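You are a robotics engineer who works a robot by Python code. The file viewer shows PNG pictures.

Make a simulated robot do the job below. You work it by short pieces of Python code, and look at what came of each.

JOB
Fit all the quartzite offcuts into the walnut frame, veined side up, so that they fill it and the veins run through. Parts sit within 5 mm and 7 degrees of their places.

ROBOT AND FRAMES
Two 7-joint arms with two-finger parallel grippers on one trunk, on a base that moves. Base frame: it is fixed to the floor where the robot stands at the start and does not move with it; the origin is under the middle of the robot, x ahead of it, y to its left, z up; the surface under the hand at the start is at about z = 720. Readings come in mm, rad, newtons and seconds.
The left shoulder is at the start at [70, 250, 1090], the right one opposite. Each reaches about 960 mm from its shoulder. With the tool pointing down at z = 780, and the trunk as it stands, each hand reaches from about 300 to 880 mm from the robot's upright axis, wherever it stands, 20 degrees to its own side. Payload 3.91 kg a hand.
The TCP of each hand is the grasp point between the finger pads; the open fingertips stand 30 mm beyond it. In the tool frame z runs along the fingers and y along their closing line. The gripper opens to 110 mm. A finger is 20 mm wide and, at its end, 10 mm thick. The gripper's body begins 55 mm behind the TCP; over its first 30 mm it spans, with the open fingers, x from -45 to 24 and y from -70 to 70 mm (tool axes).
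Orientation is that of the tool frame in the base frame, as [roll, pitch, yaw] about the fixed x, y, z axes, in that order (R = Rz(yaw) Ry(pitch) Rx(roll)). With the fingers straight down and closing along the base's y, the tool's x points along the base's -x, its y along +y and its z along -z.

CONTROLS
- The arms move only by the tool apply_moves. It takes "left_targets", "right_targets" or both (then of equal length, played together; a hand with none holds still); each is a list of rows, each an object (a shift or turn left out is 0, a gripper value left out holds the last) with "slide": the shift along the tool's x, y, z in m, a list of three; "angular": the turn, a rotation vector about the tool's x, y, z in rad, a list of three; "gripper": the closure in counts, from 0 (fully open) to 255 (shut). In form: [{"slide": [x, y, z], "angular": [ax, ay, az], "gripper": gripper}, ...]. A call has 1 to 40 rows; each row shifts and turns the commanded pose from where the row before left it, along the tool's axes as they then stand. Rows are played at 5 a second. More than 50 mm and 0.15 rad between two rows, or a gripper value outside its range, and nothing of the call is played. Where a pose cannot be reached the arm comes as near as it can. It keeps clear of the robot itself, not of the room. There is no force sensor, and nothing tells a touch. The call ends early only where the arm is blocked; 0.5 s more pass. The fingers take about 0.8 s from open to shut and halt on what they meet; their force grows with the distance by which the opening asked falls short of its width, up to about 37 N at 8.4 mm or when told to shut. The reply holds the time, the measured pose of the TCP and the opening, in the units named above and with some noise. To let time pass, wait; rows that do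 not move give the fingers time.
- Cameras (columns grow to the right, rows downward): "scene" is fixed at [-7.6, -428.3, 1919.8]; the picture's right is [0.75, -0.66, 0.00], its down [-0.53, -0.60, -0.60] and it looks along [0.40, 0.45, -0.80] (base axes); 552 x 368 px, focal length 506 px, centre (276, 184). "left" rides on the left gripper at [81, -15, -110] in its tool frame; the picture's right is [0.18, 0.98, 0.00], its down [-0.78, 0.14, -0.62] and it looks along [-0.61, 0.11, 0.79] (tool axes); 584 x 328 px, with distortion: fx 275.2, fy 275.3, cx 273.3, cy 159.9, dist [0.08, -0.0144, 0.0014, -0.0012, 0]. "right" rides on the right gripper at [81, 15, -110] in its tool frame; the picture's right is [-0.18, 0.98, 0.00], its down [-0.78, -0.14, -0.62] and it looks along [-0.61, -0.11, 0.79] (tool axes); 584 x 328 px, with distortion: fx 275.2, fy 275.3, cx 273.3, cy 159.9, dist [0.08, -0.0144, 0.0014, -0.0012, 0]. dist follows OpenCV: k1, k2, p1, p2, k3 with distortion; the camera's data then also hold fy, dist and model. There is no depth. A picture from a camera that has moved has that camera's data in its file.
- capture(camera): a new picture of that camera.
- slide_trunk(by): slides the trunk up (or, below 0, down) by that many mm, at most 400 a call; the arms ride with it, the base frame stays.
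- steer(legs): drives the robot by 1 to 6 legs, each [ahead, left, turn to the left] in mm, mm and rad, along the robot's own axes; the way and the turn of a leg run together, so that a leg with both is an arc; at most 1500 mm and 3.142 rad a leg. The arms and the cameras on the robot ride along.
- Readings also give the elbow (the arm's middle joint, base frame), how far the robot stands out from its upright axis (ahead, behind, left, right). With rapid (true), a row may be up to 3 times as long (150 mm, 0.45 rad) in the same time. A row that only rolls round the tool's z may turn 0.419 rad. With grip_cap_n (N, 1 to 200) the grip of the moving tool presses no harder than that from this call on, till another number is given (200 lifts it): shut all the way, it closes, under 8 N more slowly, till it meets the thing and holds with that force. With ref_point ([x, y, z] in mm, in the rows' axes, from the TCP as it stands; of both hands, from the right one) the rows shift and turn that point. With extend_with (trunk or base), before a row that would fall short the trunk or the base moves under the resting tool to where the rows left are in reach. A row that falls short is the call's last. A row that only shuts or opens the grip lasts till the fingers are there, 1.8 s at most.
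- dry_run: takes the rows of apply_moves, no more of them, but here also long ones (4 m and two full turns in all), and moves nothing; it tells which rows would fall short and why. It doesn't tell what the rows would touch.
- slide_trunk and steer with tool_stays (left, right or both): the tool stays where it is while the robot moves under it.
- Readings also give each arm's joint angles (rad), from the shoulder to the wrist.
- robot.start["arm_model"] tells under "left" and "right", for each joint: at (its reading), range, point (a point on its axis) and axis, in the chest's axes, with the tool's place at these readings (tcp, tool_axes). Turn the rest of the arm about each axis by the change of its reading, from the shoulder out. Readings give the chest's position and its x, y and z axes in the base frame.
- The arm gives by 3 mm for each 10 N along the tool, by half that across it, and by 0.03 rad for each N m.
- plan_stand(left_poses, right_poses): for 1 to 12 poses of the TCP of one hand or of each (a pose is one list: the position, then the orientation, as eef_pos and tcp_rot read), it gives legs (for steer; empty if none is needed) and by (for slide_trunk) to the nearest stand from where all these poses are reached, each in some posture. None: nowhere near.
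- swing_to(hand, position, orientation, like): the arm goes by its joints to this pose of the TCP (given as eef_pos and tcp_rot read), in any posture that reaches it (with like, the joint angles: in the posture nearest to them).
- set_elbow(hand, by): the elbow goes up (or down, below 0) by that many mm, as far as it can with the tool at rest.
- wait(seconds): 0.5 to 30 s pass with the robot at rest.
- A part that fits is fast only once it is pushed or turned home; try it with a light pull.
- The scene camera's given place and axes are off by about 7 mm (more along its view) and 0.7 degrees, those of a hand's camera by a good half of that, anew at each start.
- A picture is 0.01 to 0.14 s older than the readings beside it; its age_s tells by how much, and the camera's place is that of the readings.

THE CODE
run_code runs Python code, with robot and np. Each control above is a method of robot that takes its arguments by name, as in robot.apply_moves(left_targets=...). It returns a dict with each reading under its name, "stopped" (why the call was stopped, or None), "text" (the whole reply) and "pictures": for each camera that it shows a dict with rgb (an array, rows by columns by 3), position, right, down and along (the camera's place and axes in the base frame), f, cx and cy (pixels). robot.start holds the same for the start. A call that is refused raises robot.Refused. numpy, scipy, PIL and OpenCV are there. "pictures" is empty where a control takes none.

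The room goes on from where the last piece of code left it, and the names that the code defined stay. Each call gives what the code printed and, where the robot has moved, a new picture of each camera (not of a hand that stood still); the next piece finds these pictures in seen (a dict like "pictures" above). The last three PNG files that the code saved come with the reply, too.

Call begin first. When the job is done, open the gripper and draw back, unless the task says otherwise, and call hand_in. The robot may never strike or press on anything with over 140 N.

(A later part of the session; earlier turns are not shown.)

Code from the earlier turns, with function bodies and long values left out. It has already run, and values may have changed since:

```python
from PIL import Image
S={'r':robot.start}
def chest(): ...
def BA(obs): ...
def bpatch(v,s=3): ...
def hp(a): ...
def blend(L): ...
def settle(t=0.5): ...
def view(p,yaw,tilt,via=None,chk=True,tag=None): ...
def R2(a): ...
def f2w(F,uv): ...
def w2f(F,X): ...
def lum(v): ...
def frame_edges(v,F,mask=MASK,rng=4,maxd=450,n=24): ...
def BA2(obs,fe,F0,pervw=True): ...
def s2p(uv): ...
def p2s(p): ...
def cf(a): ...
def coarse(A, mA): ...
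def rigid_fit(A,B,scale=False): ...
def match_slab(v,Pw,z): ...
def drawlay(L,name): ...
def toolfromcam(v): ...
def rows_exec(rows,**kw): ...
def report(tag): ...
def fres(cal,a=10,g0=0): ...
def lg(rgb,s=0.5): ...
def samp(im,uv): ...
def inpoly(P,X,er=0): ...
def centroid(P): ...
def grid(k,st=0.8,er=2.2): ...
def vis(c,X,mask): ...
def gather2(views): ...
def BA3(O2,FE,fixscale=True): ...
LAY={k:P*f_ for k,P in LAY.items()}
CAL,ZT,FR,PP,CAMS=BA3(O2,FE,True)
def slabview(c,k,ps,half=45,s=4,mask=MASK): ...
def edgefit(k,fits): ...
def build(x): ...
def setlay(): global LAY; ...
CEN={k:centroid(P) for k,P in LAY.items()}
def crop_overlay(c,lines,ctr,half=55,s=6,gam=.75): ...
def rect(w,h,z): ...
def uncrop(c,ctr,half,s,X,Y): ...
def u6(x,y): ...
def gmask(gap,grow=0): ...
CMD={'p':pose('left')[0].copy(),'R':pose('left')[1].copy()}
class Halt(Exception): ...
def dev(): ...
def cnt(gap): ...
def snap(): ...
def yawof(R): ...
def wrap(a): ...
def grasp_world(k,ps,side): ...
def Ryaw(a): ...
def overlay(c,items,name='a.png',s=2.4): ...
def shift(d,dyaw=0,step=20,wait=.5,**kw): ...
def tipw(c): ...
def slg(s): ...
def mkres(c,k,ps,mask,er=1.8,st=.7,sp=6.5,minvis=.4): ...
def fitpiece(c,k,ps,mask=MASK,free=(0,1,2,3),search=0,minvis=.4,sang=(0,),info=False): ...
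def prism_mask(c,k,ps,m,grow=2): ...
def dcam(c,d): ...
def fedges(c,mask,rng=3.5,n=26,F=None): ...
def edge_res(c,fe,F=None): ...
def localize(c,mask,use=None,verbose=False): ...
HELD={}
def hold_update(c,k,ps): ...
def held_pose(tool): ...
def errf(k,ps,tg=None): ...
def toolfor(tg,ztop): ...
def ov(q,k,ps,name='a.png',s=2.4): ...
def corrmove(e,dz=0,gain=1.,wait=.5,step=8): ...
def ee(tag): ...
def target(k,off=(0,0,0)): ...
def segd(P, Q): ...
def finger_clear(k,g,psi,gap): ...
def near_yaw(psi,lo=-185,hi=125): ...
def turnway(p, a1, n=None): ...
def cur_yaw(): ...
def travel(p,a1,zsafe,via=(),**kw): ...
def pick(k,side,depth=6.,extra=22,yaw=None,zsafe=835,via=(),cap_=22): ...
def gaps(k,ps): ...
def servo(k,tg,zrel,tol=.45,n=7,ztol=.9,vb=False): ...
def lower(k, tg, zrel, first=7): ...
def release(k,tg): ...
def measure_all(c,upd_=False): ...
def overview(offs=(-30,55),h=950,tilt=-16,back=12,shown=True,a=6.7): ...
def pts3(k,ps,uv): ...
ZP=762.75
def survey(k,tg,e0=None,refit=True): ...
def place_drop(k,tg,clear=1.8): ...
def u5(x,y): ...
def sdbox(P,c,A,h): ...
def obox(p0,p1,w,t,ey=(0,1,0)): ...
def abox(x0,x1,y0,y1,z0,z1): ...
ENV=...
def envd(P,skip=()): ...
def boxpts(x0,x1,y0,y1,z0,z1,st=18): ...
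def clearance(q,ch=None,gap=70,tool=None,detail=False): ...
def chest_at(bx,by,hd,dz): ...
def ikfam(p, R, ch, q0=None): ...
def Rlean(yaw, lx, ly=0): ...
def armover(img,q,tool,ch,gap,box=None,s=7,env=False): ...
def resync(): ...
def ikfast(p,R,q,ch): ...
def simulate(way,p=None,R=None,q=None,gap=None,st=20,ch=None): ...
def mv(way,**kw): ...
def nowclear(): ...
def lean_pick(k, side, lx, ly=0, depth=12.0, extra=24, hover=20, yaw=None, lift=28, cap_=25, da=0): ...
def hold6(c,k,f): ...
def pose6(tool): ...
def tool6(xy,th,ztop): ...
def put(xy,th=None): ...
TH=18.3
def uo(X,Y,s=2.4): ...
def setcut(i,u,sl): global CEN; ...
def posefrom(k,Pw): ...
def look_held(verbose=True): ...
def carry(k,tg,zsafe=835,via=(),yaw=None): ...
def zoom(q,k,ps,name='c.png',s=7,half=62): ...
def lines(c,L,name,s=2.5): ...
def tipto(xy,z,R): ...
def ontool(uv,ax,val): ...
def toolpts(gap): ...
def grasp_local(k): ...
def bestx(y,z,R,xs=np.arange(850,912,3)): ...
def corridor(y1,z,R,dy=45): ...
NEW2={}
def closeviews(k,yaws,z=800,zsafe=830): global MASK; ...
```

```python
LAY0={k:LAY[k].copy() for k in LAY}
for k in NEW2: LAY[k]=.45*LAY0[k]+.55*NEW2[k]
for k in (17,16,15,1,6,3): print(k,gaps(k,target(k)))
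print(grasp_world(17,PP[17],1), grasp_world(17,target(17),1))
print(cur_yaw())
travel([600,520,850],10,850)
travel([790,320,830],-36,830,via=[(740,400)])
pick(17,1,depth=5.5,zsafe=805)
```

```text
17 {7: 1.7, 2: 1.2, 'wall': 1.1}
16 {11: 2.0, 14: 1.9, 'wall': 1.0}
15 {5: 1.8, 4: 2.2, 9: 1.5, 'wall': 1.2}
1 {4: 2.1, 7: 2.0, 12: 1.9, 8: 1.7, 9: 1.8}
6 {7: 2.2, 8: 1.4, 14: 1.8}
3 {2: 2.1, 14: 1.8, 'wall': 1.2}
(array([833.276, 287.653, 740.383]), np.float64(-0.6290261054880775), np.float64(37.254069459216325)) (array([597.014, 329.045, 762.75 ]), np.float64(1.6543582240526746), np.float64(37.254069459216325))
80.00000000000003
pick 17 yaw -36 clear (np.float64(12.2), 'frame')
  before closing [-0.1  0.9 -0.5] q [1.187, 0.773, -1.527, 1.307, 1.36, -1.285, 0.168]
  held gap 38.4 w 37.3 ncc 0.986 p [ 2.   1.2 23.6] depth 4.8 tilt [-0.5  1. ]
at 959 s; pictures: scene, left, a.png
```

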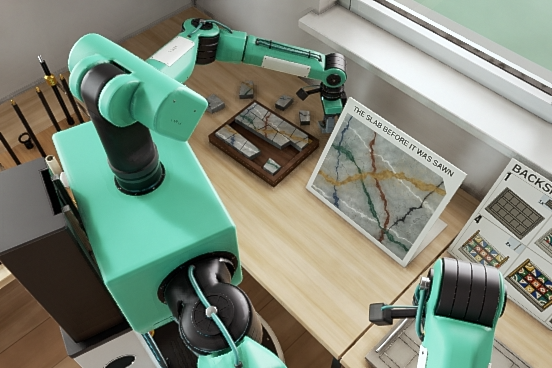

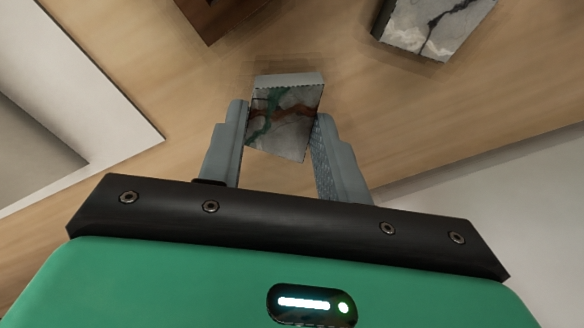

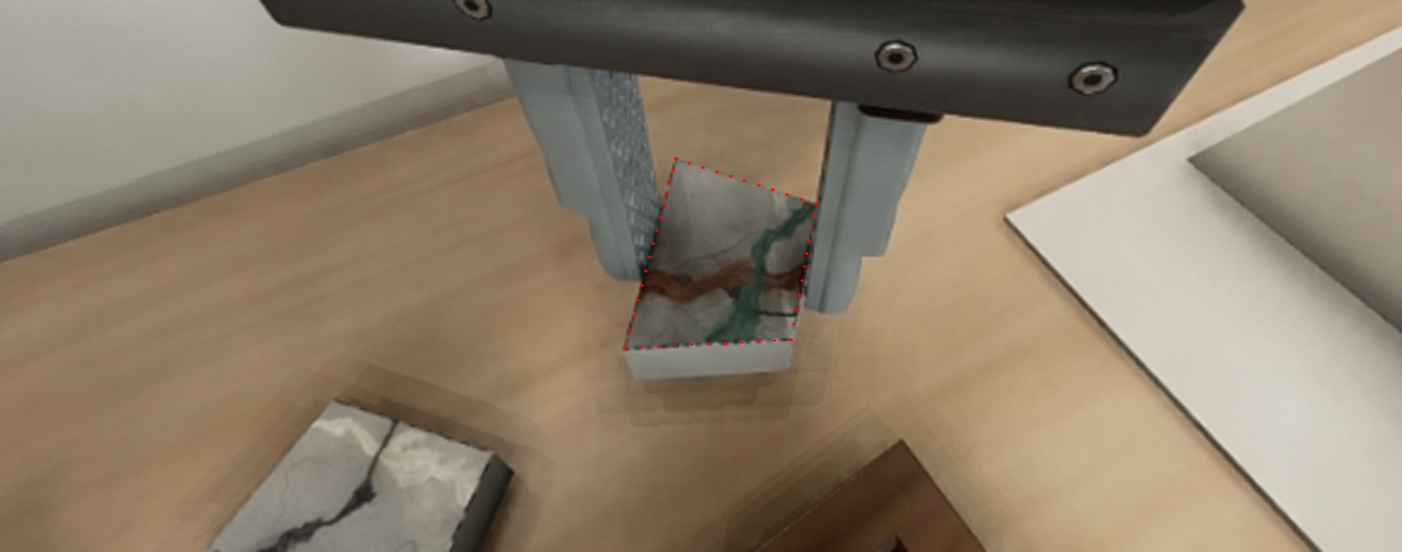

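```python
tg=target(17,(-.2,.2,0));print(gaps(17,tg))
mv([(CMD['p']+[-20,5,20],None)],check=True,step=15)
q,ps,e=carry(17,tg,zsafe=822,via=[(740,350)])
zoom(q,17,ps)
```

```text
{7: 1.4, 2: 1.3, 'wall': 1.3}
  z20.7: it 3 err [ 0.24 -0.05 -0.03 20.24] {7: 1.7, 2: 1.1, 'wall': 1.2} sd [0.15 0.16 0.14] [7, 11, 10, 13, 8, 2, 14]
at 971 s; pictures: scene, left, c.png
```

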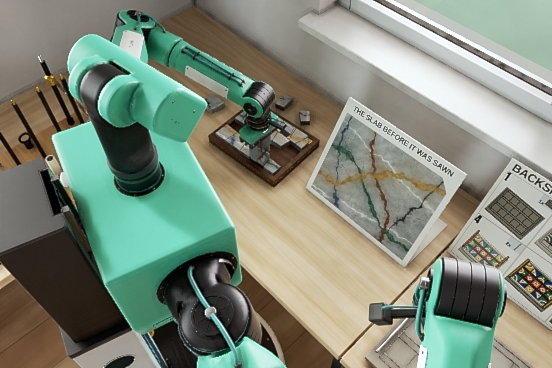

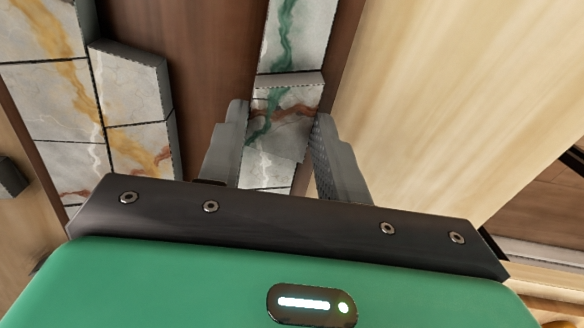

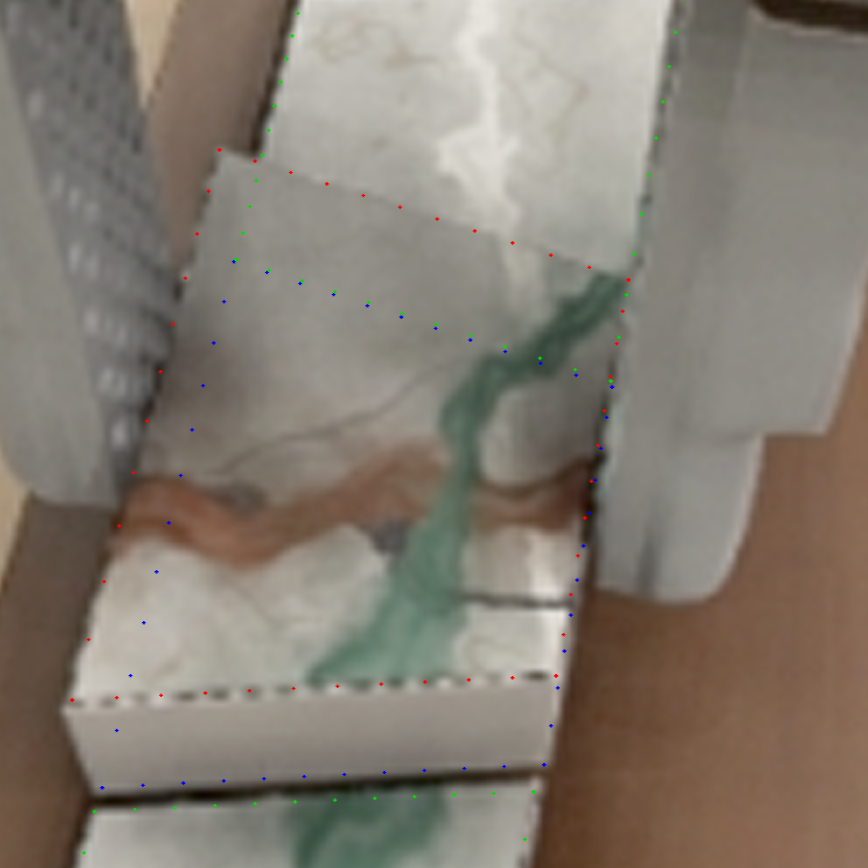

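```python
q,ps,e=lower(17,tg,1.0)
ov(q,17,ps,'b.png')
release(17,tg)
```

```text
down [-0.27  0.12  0.04 14.05] {7: 1.2, 2: 1.6, 'wall': 1.4} slip [ 0.  0. -0.]
  down [-0.04  0.21  0.08  6.5 ] {7: 1.4, 2: 1.3, 'wall': 1.4} slip [ 0.  -0.  -0.1]
  down [0.33 0.21 0.05 0.77] {7: 1.7, 2: 1.0, 'wall': 1.4} slip [-0.  0.  0.]
  z1.0: it 0 err [0.35 0.21 0.04 0.82] {7: 1.7, 2: 0.9, 'wall': 1.4} sd [0.15 0.16 0.13] [7, 11, 10, 8, 2, 14]
d [ 0.  -0.4 -0.8 -0.2 -0.4  0.2] sd [0.19 0.19 0.17] edges [0 0 9 9] rms 0.4 pcs 11:1.00 10:0.99 13:0.98 8:0.99 2:1.00 14:0.98
PLACED 17 ncc 0.992 before [0.35 0.22 0.04 0.8 ] after [-0.08  0.1  -0.02] z 0.12 tilt [-0.4 -1. ] {7: 1.3, 2: 1.4, 'wall': 1.4}
at 978 s; pictures: scene, left, b.png, a.png
```

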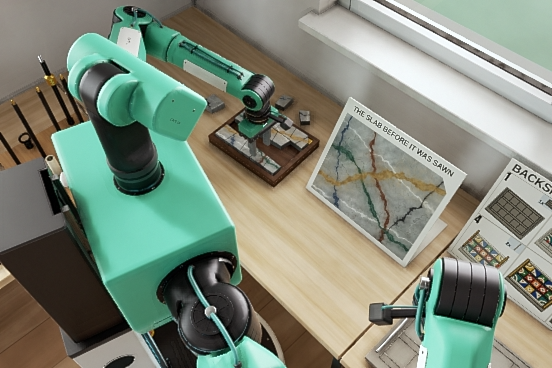

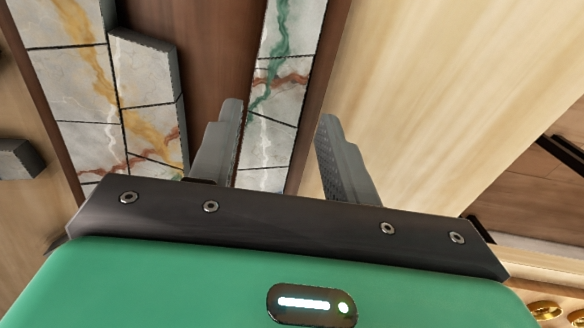

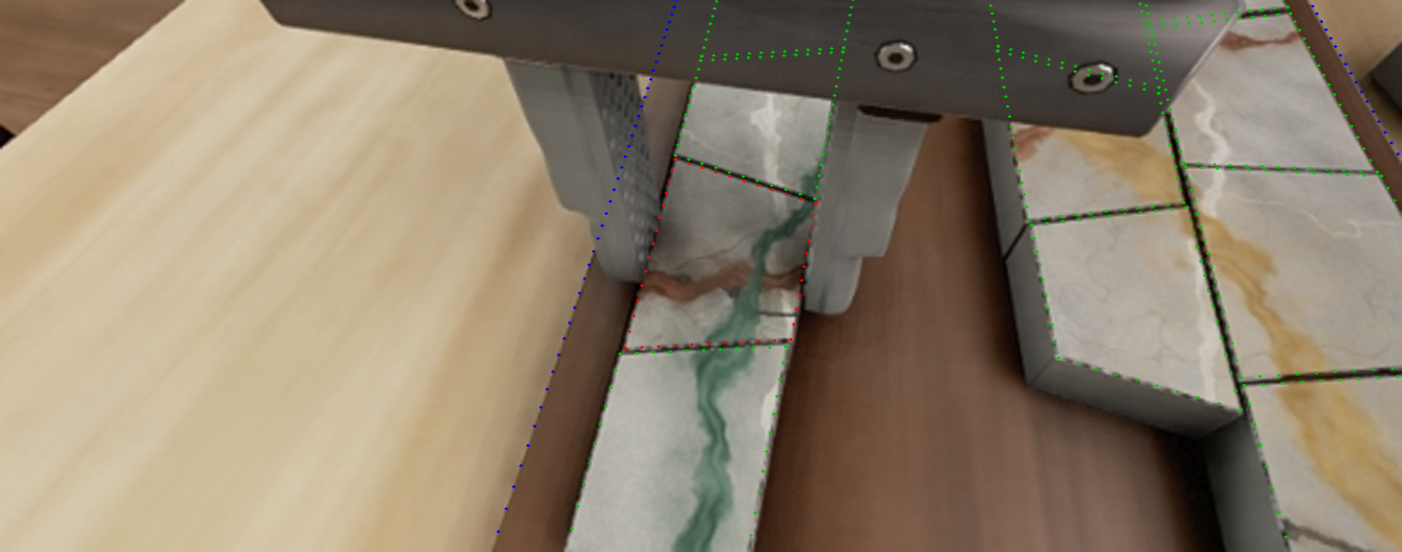

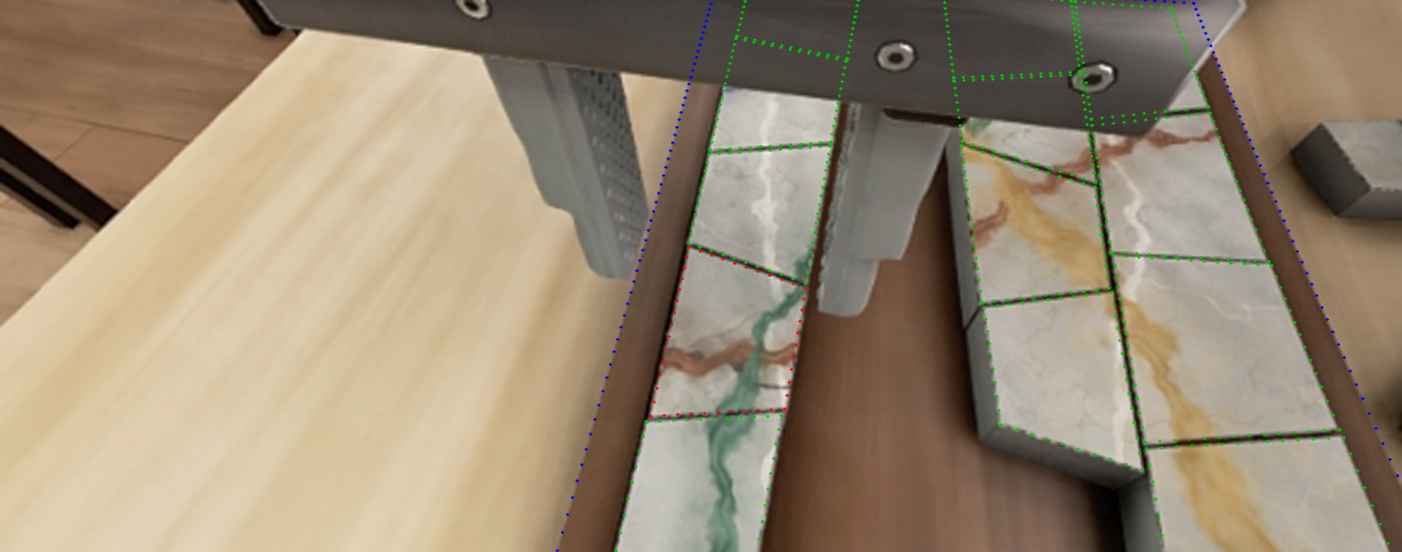

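```python
g,psi,w=grasp_world(16,PP[16],1);print(g,np.degrees(psi),w, np.degrees(grasp_world(16,target(16),1)[1]))
pick(16,1,depth=5.5,zsafe=815,via=[(740,390)])
print(nowclear())
```

```text
[829.027 382.488 740.383] 49.06265929460668 30.940103809807397 95.7611184913685
pick 16 yaw 49 clear (np.float64(19.9), 'frame')
  before closing [ 0.2 -0.1 -0.3] q [1.101, 0.93, -1.417, 1.326, 1.353, -1.286, 1.503]
  held gap 32.2 w 30.9 ncc 0.975 p [ 0.7 -0.  24. ] depth 4.4 tilt [ 0.2 -1.6]
[(44.1, 'drum', 'sill'), (59.7, 'body', 'sill'), (60.1, 'flange', 'sill'), (70.2, 'fore', 'sill')]
at 990 s; pictures: scene, left, a.png
```

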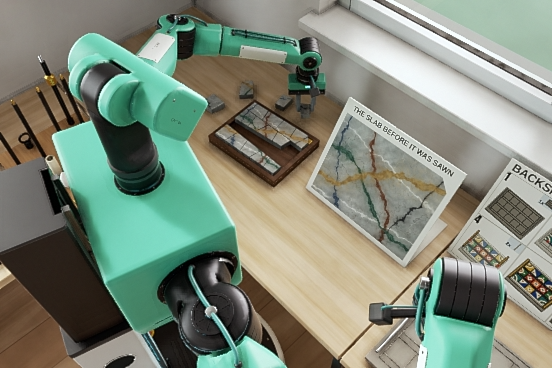

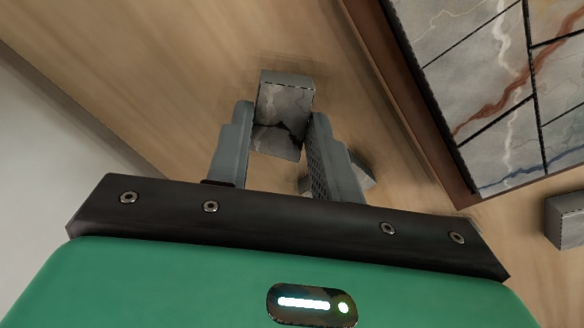

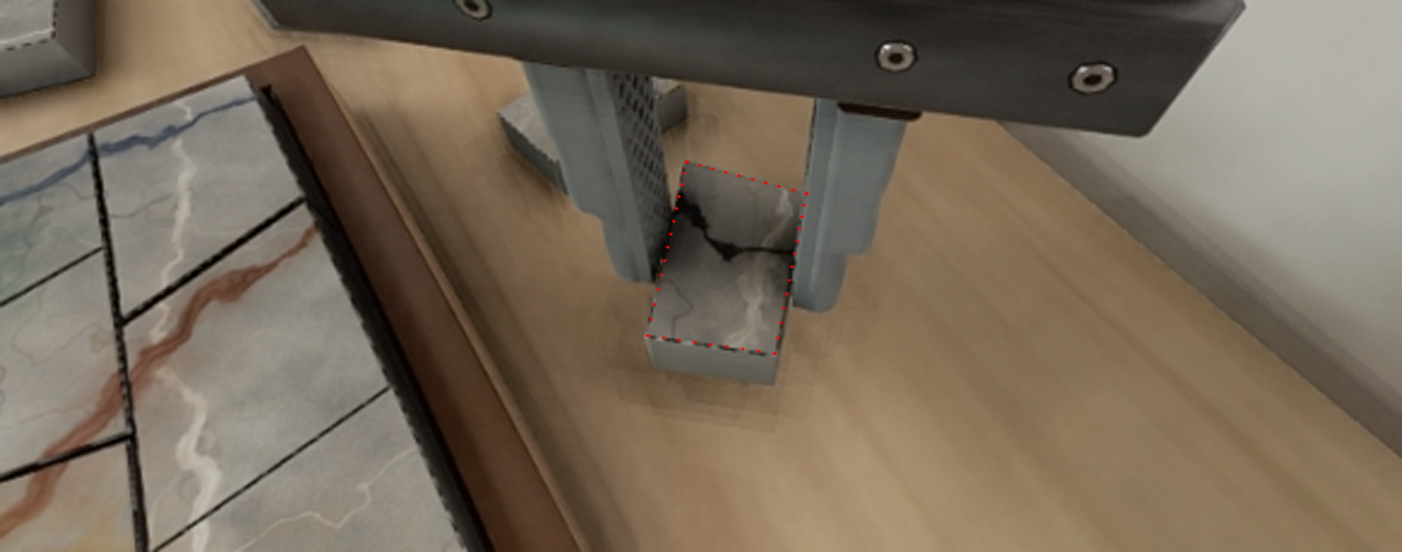

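```python
tg=target(16,(-.35,.35,0));print(gaps(16,tg))
mv([(CMD['p']+[-20,0,20],None)],check=True,step=15)
q,ps,e=carry(16,tg,zsafe=822,via=[(740,380)])
zoom(q,16,ps);print(nowclear())
```

```text
{11: 1.7, 14: 1.5, 'wall': 1.4}
Traceback (most recent call last):
  File "code112", line 3, in <module>
    q,ps,e=carry(16,tg,zsafe=822,via=[(740,380)])
           ~~~~~^^^^^^^^^^^^^^^^^^^^^^^^^^^^^^^^^
  File "code76", line 14, in carry
    travel(p,a1,zsafe,via,wait=.5)
    ~~~~~~^^^^^^^^^^^^^^^^^^^^^^^^
  File "code51", line 35, in travel
    mv(turnway(np.r_[p[:2],max(zsafe,p[2])],a1)+[(p,None)],step=30,astep=.14,check=True,**kw);YAW['a']=a1
    ~~^^^^^^^^^^^^^^^^^^^^^^^^^^^^^^^^^^^^^^^^^^^^^^^^^^^^^^^^^^^^^^^^^^^^^^^^^^^^^^^^^^^^^^^
  File "code65", line 22, in mv
    if w_[0]<GUARD['thr']: raise Halt(f'clearance {w_}')
                           ^^^^^^^^^^^^^^^^^^^^^^^^^^^^^
Halt: clearance (6.7, 'cam', 'board', array([693., 300., 814.]))
at 993 s; pictures: scene, left
```

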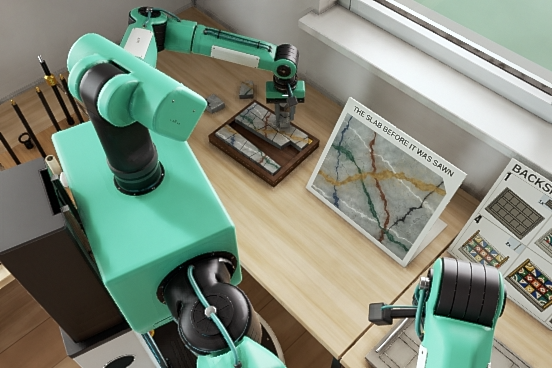

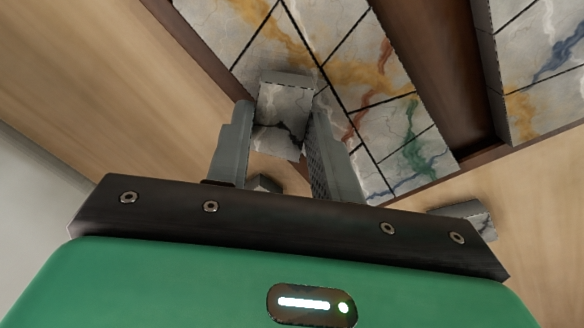

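```python
for n,b in ENV.items(): print(n,[np.round(x,2).tolist() for x in b])
for zt in (ZP+27,ZP+20,ZP+6):
    p,R=toolfor(tg,zt);q_,e_=ikfast(p,R,S['r']['left_joint angles'],chest());print(p.round(),clearance(q_,chest(),32,(p,R),True),e_)
c=robot.capture(camera='scene')['pictures']['scene']
im=Image.fromarray(c['rgb'][40:280,230:480]).resize((1000,960),Image.BICUBIC);im.save('s.png')
```

```text
wall [[1103.75, -724.0, 478.0], [[0.02, 1.0, -0.0], [-1.0, 0.02, 0.0], [0.0, 0.0, 1.0]], [1250.23, 100.0, 477.5]]
wallL [[1139.0, 1250.0, 1250.0], [[1.0, 0.0, 0.0], [0.0, 1.0, 0.0], [0.0, 0.0, 1.0]], [161.0, 750.0, 1250.0]]
window [[1175.0, 0.0, 1250.0], [[1.0, 0.0, 0.0], [0.0, 1.0, 0.0], [0.0, 0.0, 1.0]], [125.0, 2000.0, 1250.0]]
sill [[1041.75, -724.0, 967.5], [[0.02, 1.0, -0.0], [-1.0, 0.02, 0.0], [0.0, 0.0, 1.0]], [1250.23, 90.0, 15.5]]
board [[721.5, 1.5, 854.0], [[0.5, -0.02, -0.87], [0.01, 1.0, -0.02], [0.87, -0.0, 0.5]], [152.07, 183.0, 5.0]]
foot [[738.0, -1.0, 713.0], [[1.0, 0.0, 0.0], [0.0, 1.0, 0.0], [0.0, 0.0, 1.0]], [98.0, 185.0, 13.0]]
card2 [[854.5, -420.0, 853.5], [[0.47, 0.0, -0.88], [0.0, 1.0, 0.0], [0.88, 0.0, 0.47]], [148.74, 202.0, 7.0]]
card2b [[897.5, -421.0, 714.0], [[1.0, 0.0, 0.0], [0.0, 1.0, 0.0], [0.0, 0.0, 1.0]], [67.5, 199.0, 14.0]]
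strutL [[791.0, 104.5, 826.0], [[-0.27, -0.0, -0.96], [-0.0, 1.0, 0.0], [0.96, 0.0, -0.27]], [107.97, 8.0, 6.0]]
strutR [[795.0, -105.5, 826.0], [[-0.27, -0.0, -0.96], [-0.0, 1.0, 0.0], [0.96, 0.0, -0.27]], [107.97, 8.0, 6.0]]
strutL2 [[745.0, 105.0, 771.0], [[1.0, 0.0, 0.0], [0.0, 1.0, 0.0], [0.0, 0.0, 1.0]], [45.0, 8.0, 49.0]]
strutR2 [[747.0, -105.0, 771.0], [[1.0, 0.0, 0.0], [0.0, 1.0, 0.0], [0.0, 0.0, 1.0]], [47.0, 8.0, 49.0]]
strutL3 [[755.0, 105.0, 850.0], [[1.0, 0.0, 0.0], [0.0, 1.0, 0.0], [0.0, 0.0, 1.0]], [15.0, 8.0, 50.0]]
strutR3 [[757.0, -105.0, 850.0], [[1.0, 0.0, 0.0], [0.0, 1.0, 0.0], [0.0, 0.0, 1.0]], [17.0, 8.0, 50.0]]
[693. 300. 814.] [(6.7, 'cam', 'board'), (34.3, 'bracket', 'board'), (78.9, 'cam', 'strutL3'), (81.0, 'cam', 'strutL')] 0.11608935785145354
[693. 300. 807.] [(6.6, 'cam', 'board'), (32.4, 'bracket', 'board'), (78.5, 'cam', 'strutL3'), (81.0, 'cam', 'strutL')] 0.11476601357233562
[693. 300. 793.] [(6.6, 'cam', 'board'), (29.5, 'bracket', 'board'), (78.5, 'cam', 'strutL3'), (81.1, 'cam', 'strutL')] 0.12243473653187878
at 993 s; pictures: s.png
```

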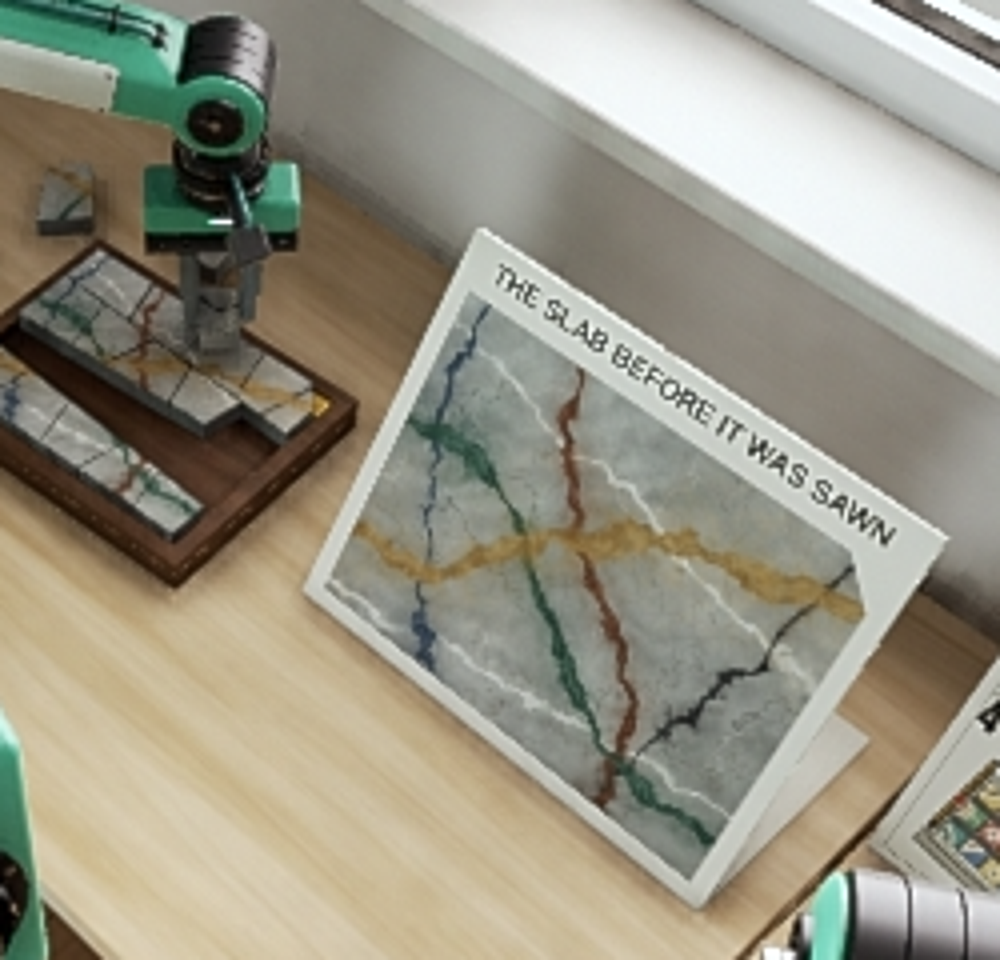

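```python
travel([560,580,830],90,830)
put((548,590),np.radians(1.))
pick(16,-1,depth=5.6,zsafe=820)
```

```text
Traceback (most recent call last):
  File "code117", line 2, in <module>
    put((548,590),np.radians(1.))
    ~~~^^^^^^^^^^^^^^^^^^^^^^^^^^
  File "code66", line 34, in put
    k=HELD['k'];c=snap();hold6(c,k,fitpiece(c,k,pose6(c['tool']),c['mask'],free=range(6)))
                                                ~~~~~^^^^^^^^^^^
  File "code66", line 29, in pose6
    p,R=tool;Rp=R@HELD['R'];X=p+R@HELD['p'];z=Rp[:,2];ax=np.cross([0,0,1],z);n=np.linalg.norm(ax);rv=ax/max(n,1e-9)*np.arcsin(n)
                  ~~~~^^^^^
KeyError: 'R'
at 997 s; pictures: scene, left
```

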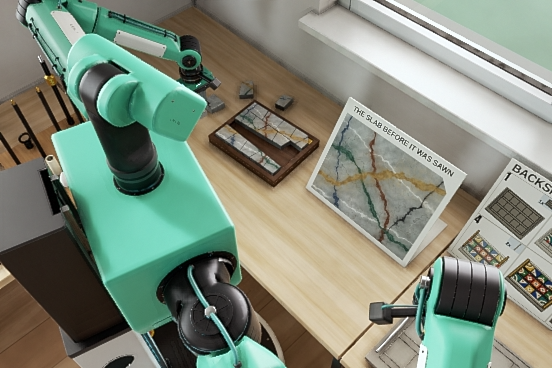

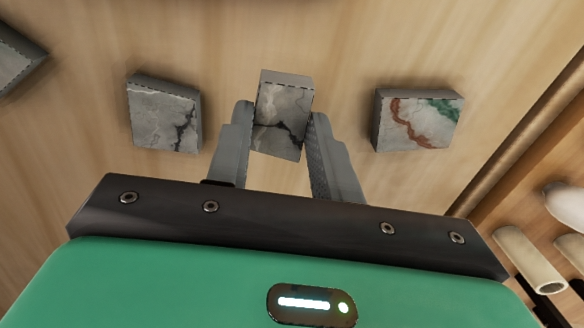

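```python
c=snap();f=fitpiece(c,16,np.r_[held_pose(c['tool']),0,0],c['mask'],free=range(6));print(f)
hold6(c,16,f)
print(HELD, tool6((548,590),np.radians(1.),ZT+22))
```

```text
(array([559.334, 579.505,  -6.261, 805.473,   0.013,  -0.011]), 0.985, 0.99)
  held ncc (0.985, 0.99) p [ 0.9 -0.1 23.8] tilt [ 0.7 -0.6] gap 32.2
{'k': 16, 'p': array([ 0.85 , -0.062, 23.828]), 'a': np.float64(-1.5476198111824973), 'w': np.float64(30.940103809807397), 'side': 1, 'depth': np.float64(4.358975904246265), 'R': array([[-0.02 , -1.   ,  0.012],
       [-1.   ,  0.02 ,  0.018],
       [-0.018, -0.012, -1.   ]])} (array([548.367, 591.145, 786.196]), array([[-0.003, -1.   , -0.018],
       [-1.   ,  0.003, -0.012],
       [ 0.012,  0.018, -1.   ]]))
at 997 s; pictures: none, as the robot has not moved
```

```python
put((548,590),np.radians(1.))
pick(16,-1,depth=5.7,zsafe=820)
```

```text
held ncc (0.985, 0.99) p [ 0.8 -0.1 23.9] tilt [ 0.8 -0.7] gap 32.2
  releasing at 1.5 [ 0.  -0.1]
  staged 16 (array([546.414, 588.972,   0.025, 740.508]), 0.992, 1.0) 1.4052398147227592
pick 16 yaw -90 clear (np.float64(33.8), 6)
  before closing [-0.4  0.6 -0.3] q [0.771, 1.71, -1.518, 1.981, 1.339, -0.855, -0.962]
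  held gap 32.2 w 30.9 ncc 0.988 p [ 1.6 -0.2 23.1] depth 5.2 tilt [-0.3  0. ]
at 1017 s; pictures: scene, left, a.png
```

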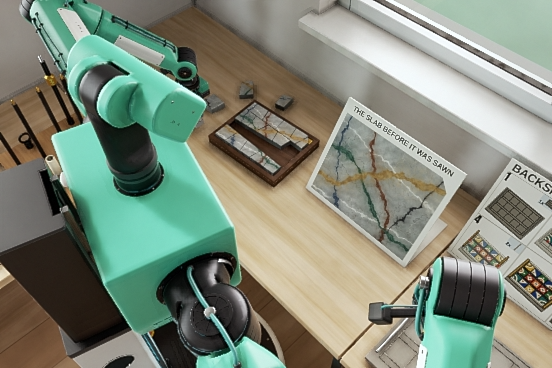

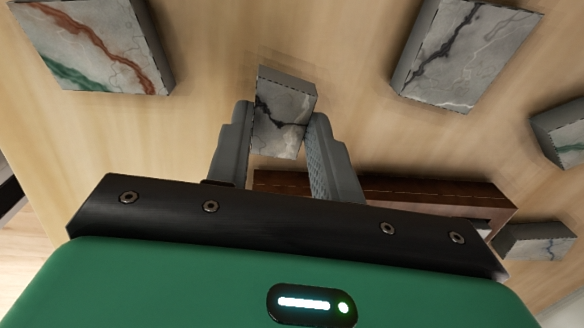

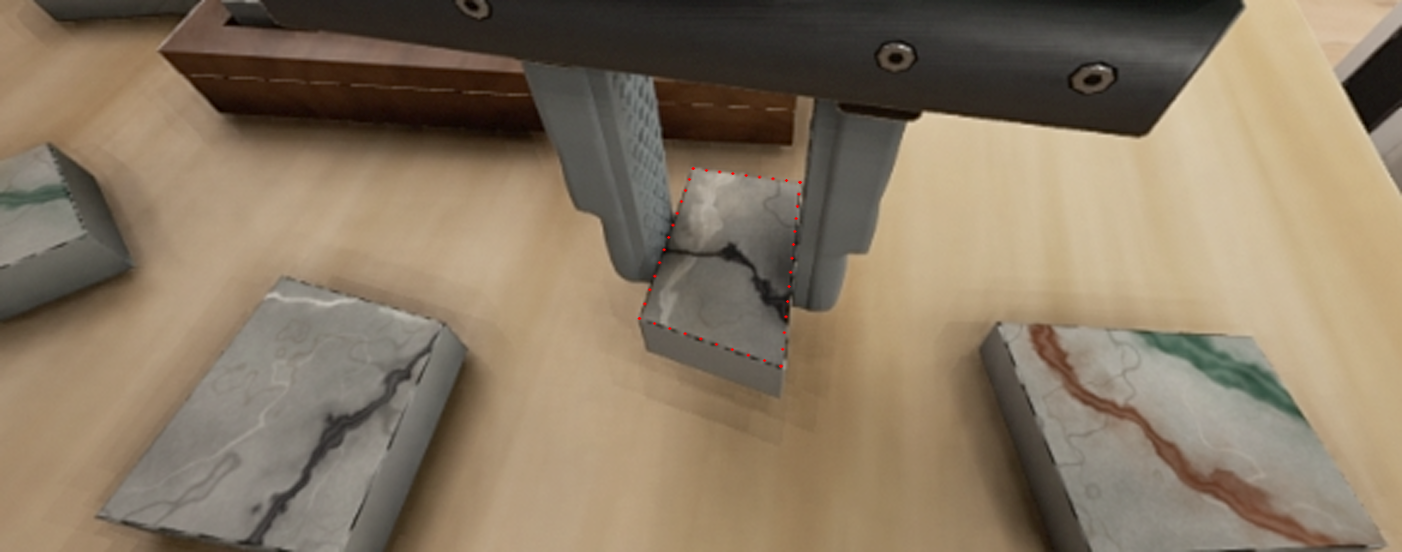

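```python
tg=target(16,(-.35,.35,0))
q,ps,e=carry(16,tg,zsafe=822)
zoom(q,16,ps);print(nowclear())
```

```text
z20.7: it 1 err [-0.1  -0.02 -0.03 20.03] {11: 1.8, 14: 1.4, 'wall': 1.5} sd [0.15 0.15 0.11] [11, 10, 2, 14, 17]
[(69.8, 'body', 'board'), (83.6, 'flange', 'board'), (101.1, 'fing', 'board'), (104.6, 'drum', 'board')]
at 1022 s; pictures: scene, left, c.png
```

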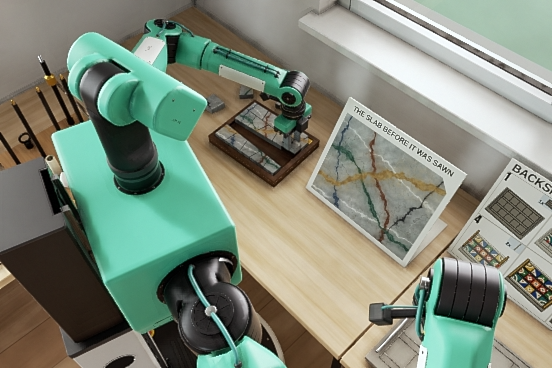

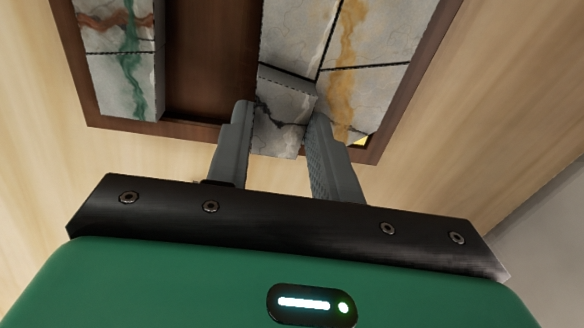

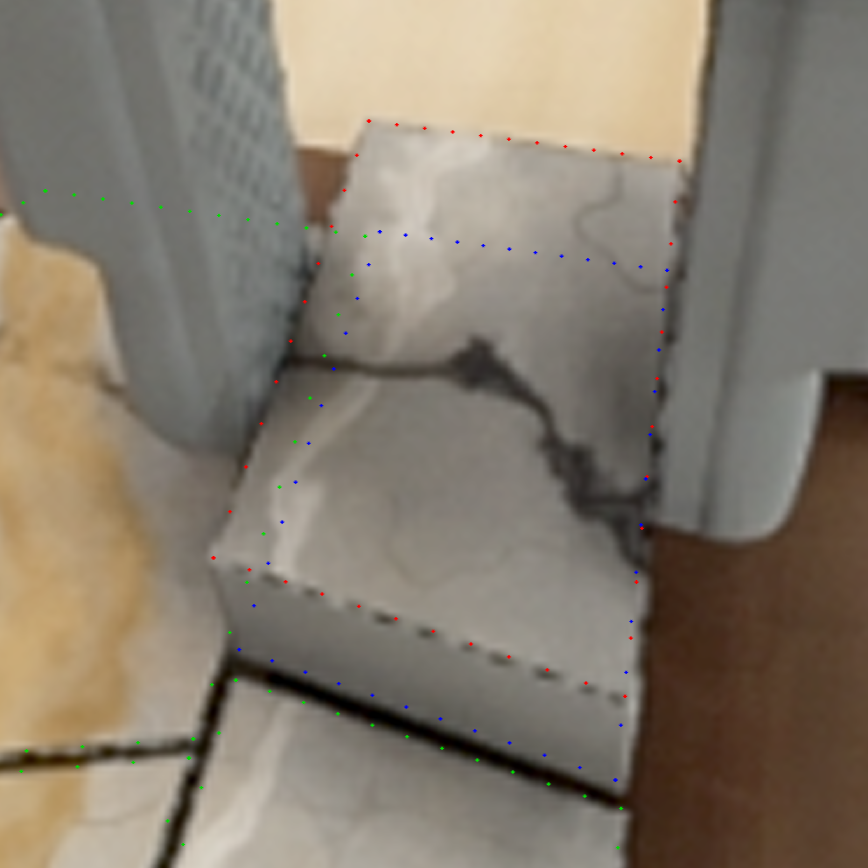

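```python
tg=target(16,(-.3,.55,0))
place_drop(16,tg)
```

```text
down [ 0.15  0.56 -0.07 13.3 ] {11: 1.0, 14: 1.5, 'wall': 1.2} slip [ 0.  -0.  -0.1]
  down [-0.12  0.87 -0.05  6.  ] {11: 0.7, 14: 1.2, 'wall': 1.5} slip [-0.  0.  0.]
  z6.5: it 1 err [ 0.26  0.1  -0.08  6.03] {11: 1.4, 14: 1.7, 'wall': 1.1} sd [0.14 0.14 0.1 ] [11, 10, 2, 14, 17]
  tip clearance 1.3
d [-1.5  0.8  0.2  0.  -0.1 -1.4] sd [0.19 0.18 0.14] edges [13  0 10  7] rms 0.2 pcs 11:0.99 10:1.00 2:0.99 14:0.99 17:0.99
PLACED 16 ncc 0.994 before [ 0.27  0.11 -0.07  6.  ] after [ 0.2   0.13 -0.05] z 0.4 tilt [-0.4  0.7] {11: 1.4, 14: 1.6, 'wall': 1.2}
at 1029 s; pictures: scene, left, b.png, a.png
```

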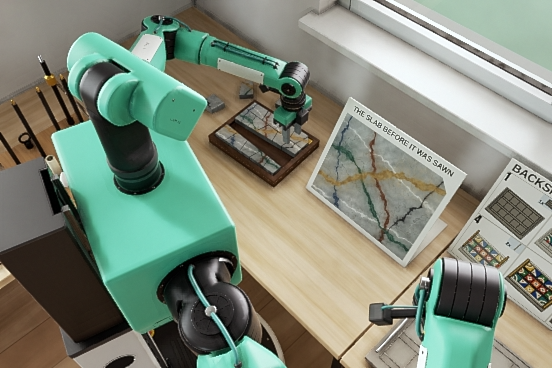

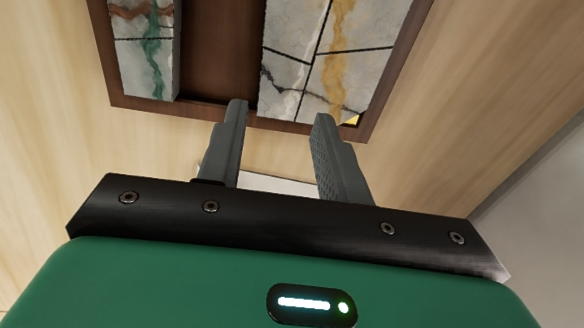

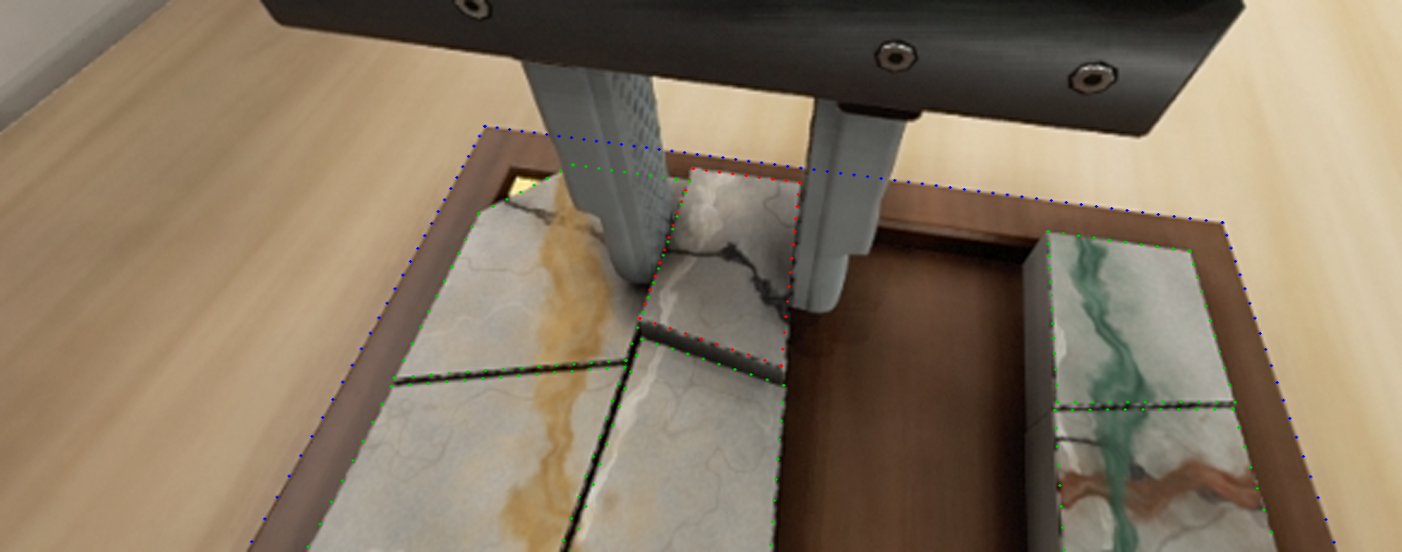

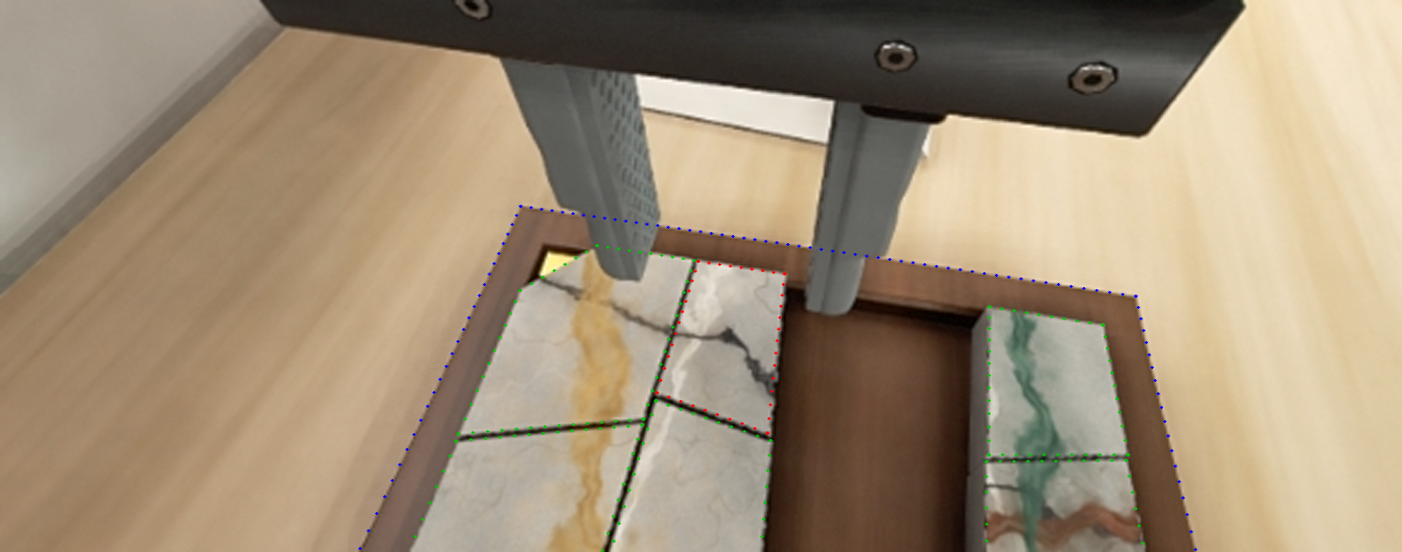

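```python
print(np.degrees(grasp_world(15,PP[15],-1)[1]),np.degrees(grasp_world(15,target(15),-1)[1]),gaps(15,target(15)))
pick(15,-1,depth=5.6,zsafe=815,via=[(740,420)])
print(nowclear())
```

```text
14.716117124996616 -84.22387078736708 {5: 1.8, 4: 2.2, 9: 1.5, 'wall': 1.2}
pick 15 yaw 15 clear (np.float64(45.7), 'frame')
  before closing [ 0.1  0.2 -0.4] q [0.986, 1.044, -1.26, 1.272, 1.353, -1.295, 0.716]
  held gap 36.4 w 35.3 ncc 0.957 p [ 0.3 -0.3 23.3] depth 5.1 tilt [-0.1 -0.9]
[(48.6, 'drum', 'sill'), (61.8, 'flange', 'sill'), (66.9, 'body', 'sill'), (72.7, 'fore', 'sill')]
at 1041 s; pictures: scene, left, a.png
```

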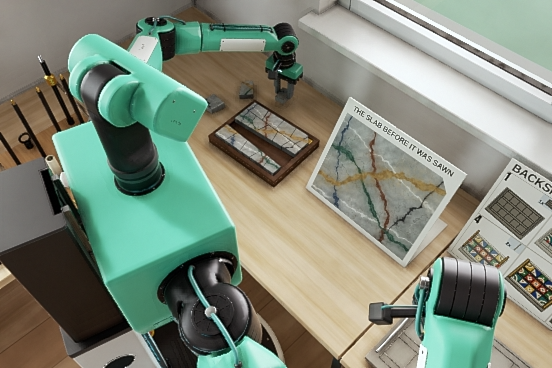

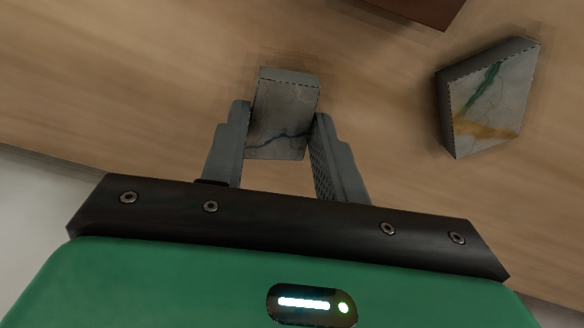

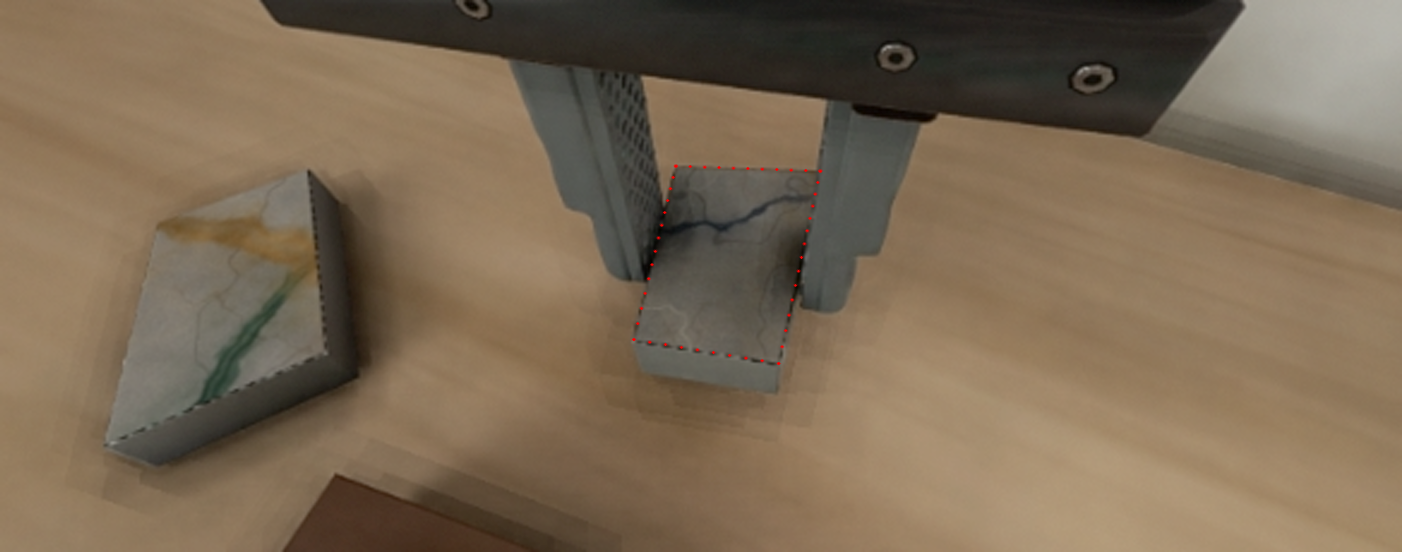

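```python
tg=target(15,(0.05,-.15,0));print(gaps(15,tg))
mv([(CMD['p']+[-20,0,20],None)],check=True,step=15)
q,ps,e=carry(15,tg,zsafe=822,via=[(740,480)])
zoom(q,15,ps)
```

```text
{5: 1.7, 4: 2.0, 9: 1.7, 'wall': 1.2}
  z20.7: it 4 err [-0.46 -0.42  0.01 20.78] {5: 1.2, 4: 1.6, 9: 2.1, 'wall': 0.8} sd [0.18 0.18 0.14] [5, 4, 0, 9]
at 1051 s; pictures: scene, left, c.png
```

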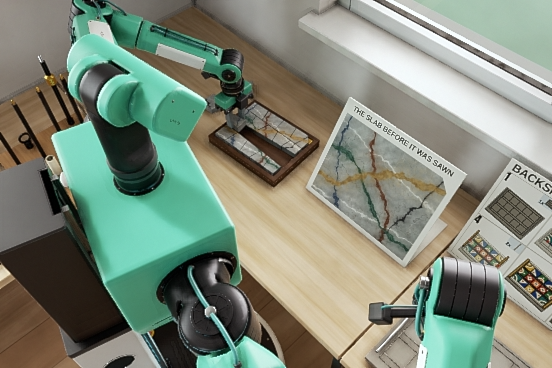

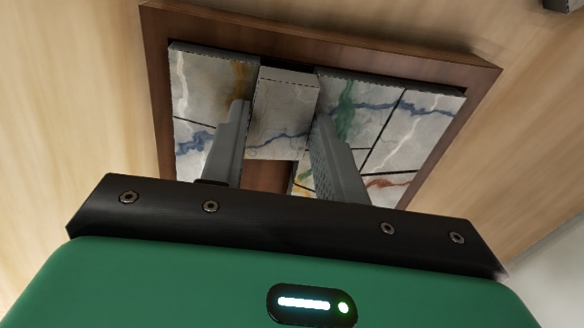

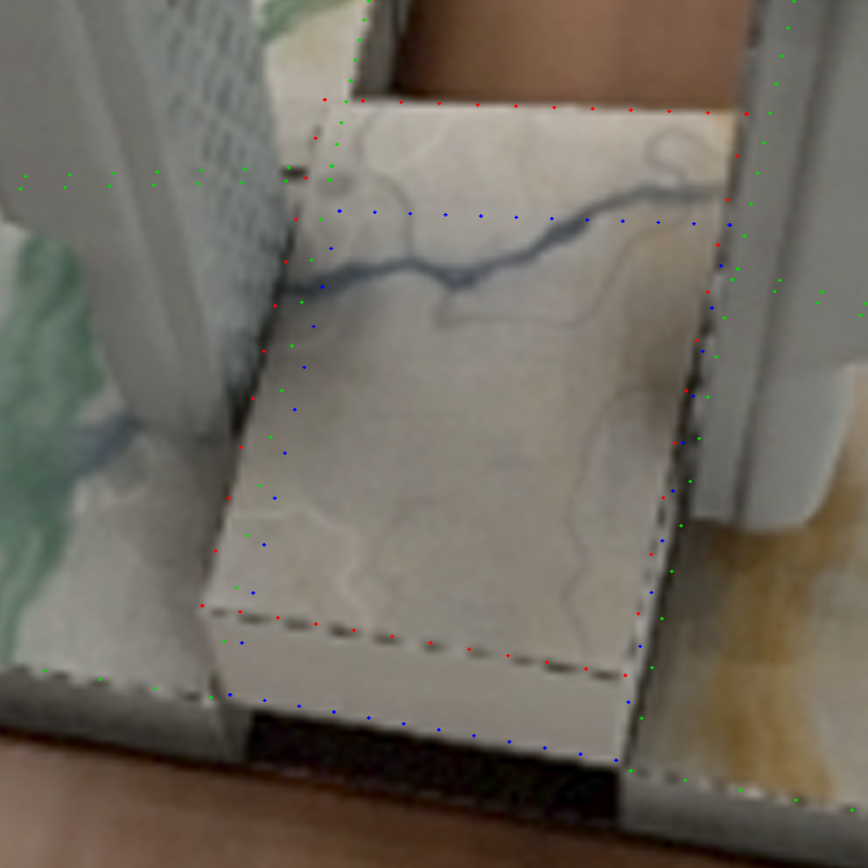

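```python
tg=target(15,(0.15,0.0,0))
servo(15,tg,TH+2.4,ztol=.8)
place_drop(15,tg)
```

```text
z20.7: it 1 err [-0.44  0.24  0.02 20.72] {5: 2.1, 4: 2.4, 9: 1.3, 'wall': 0.9} sd [0.19 0.18 0.14] [5, 4, 0, 9]
  down [-0.24  0.39 -0.01 14.08] {5: 2.2, 4: 2.5, 9: 1.1, 'wall': 1.1} slip [-0.  0.  0.]
  down [-0.01 -0.73 -0.04  6.85] {5: 1.1, 4: 1.4, 9: 2.3, 'wall': 1.3} slip [-0.  -0.   0.1]
  z7.1: it 1 err [ 0.07  0.5  -0.03  6.66] {5: 2.4, 4: 2.6, 9: 1.0, 'wall': 1.4} sd [0.17 0.16 0.13] [5, 4, 0, 9]
  tip clearance 1.4
d [-1.   0.6 -0.3  0.1 -0.  -0.8] sd [0.21 0.2  0.17] edges [ 0  0 12 12] rms 0.2 pcs 5:0.99 8:0.98 0:0.99 9:0.99
PLACED 15 ncc 0.985 before [0.09 0.49 0.01 6.62] after [-0.21  0.53 -0.06] z -0.61 tilt [-0.3  0.2] {5: 2.4, 4: 2.6, 9: 1.0, 'wall': 1.1}
at 1058 s; pictures: scene, left, b.png, a.png
```

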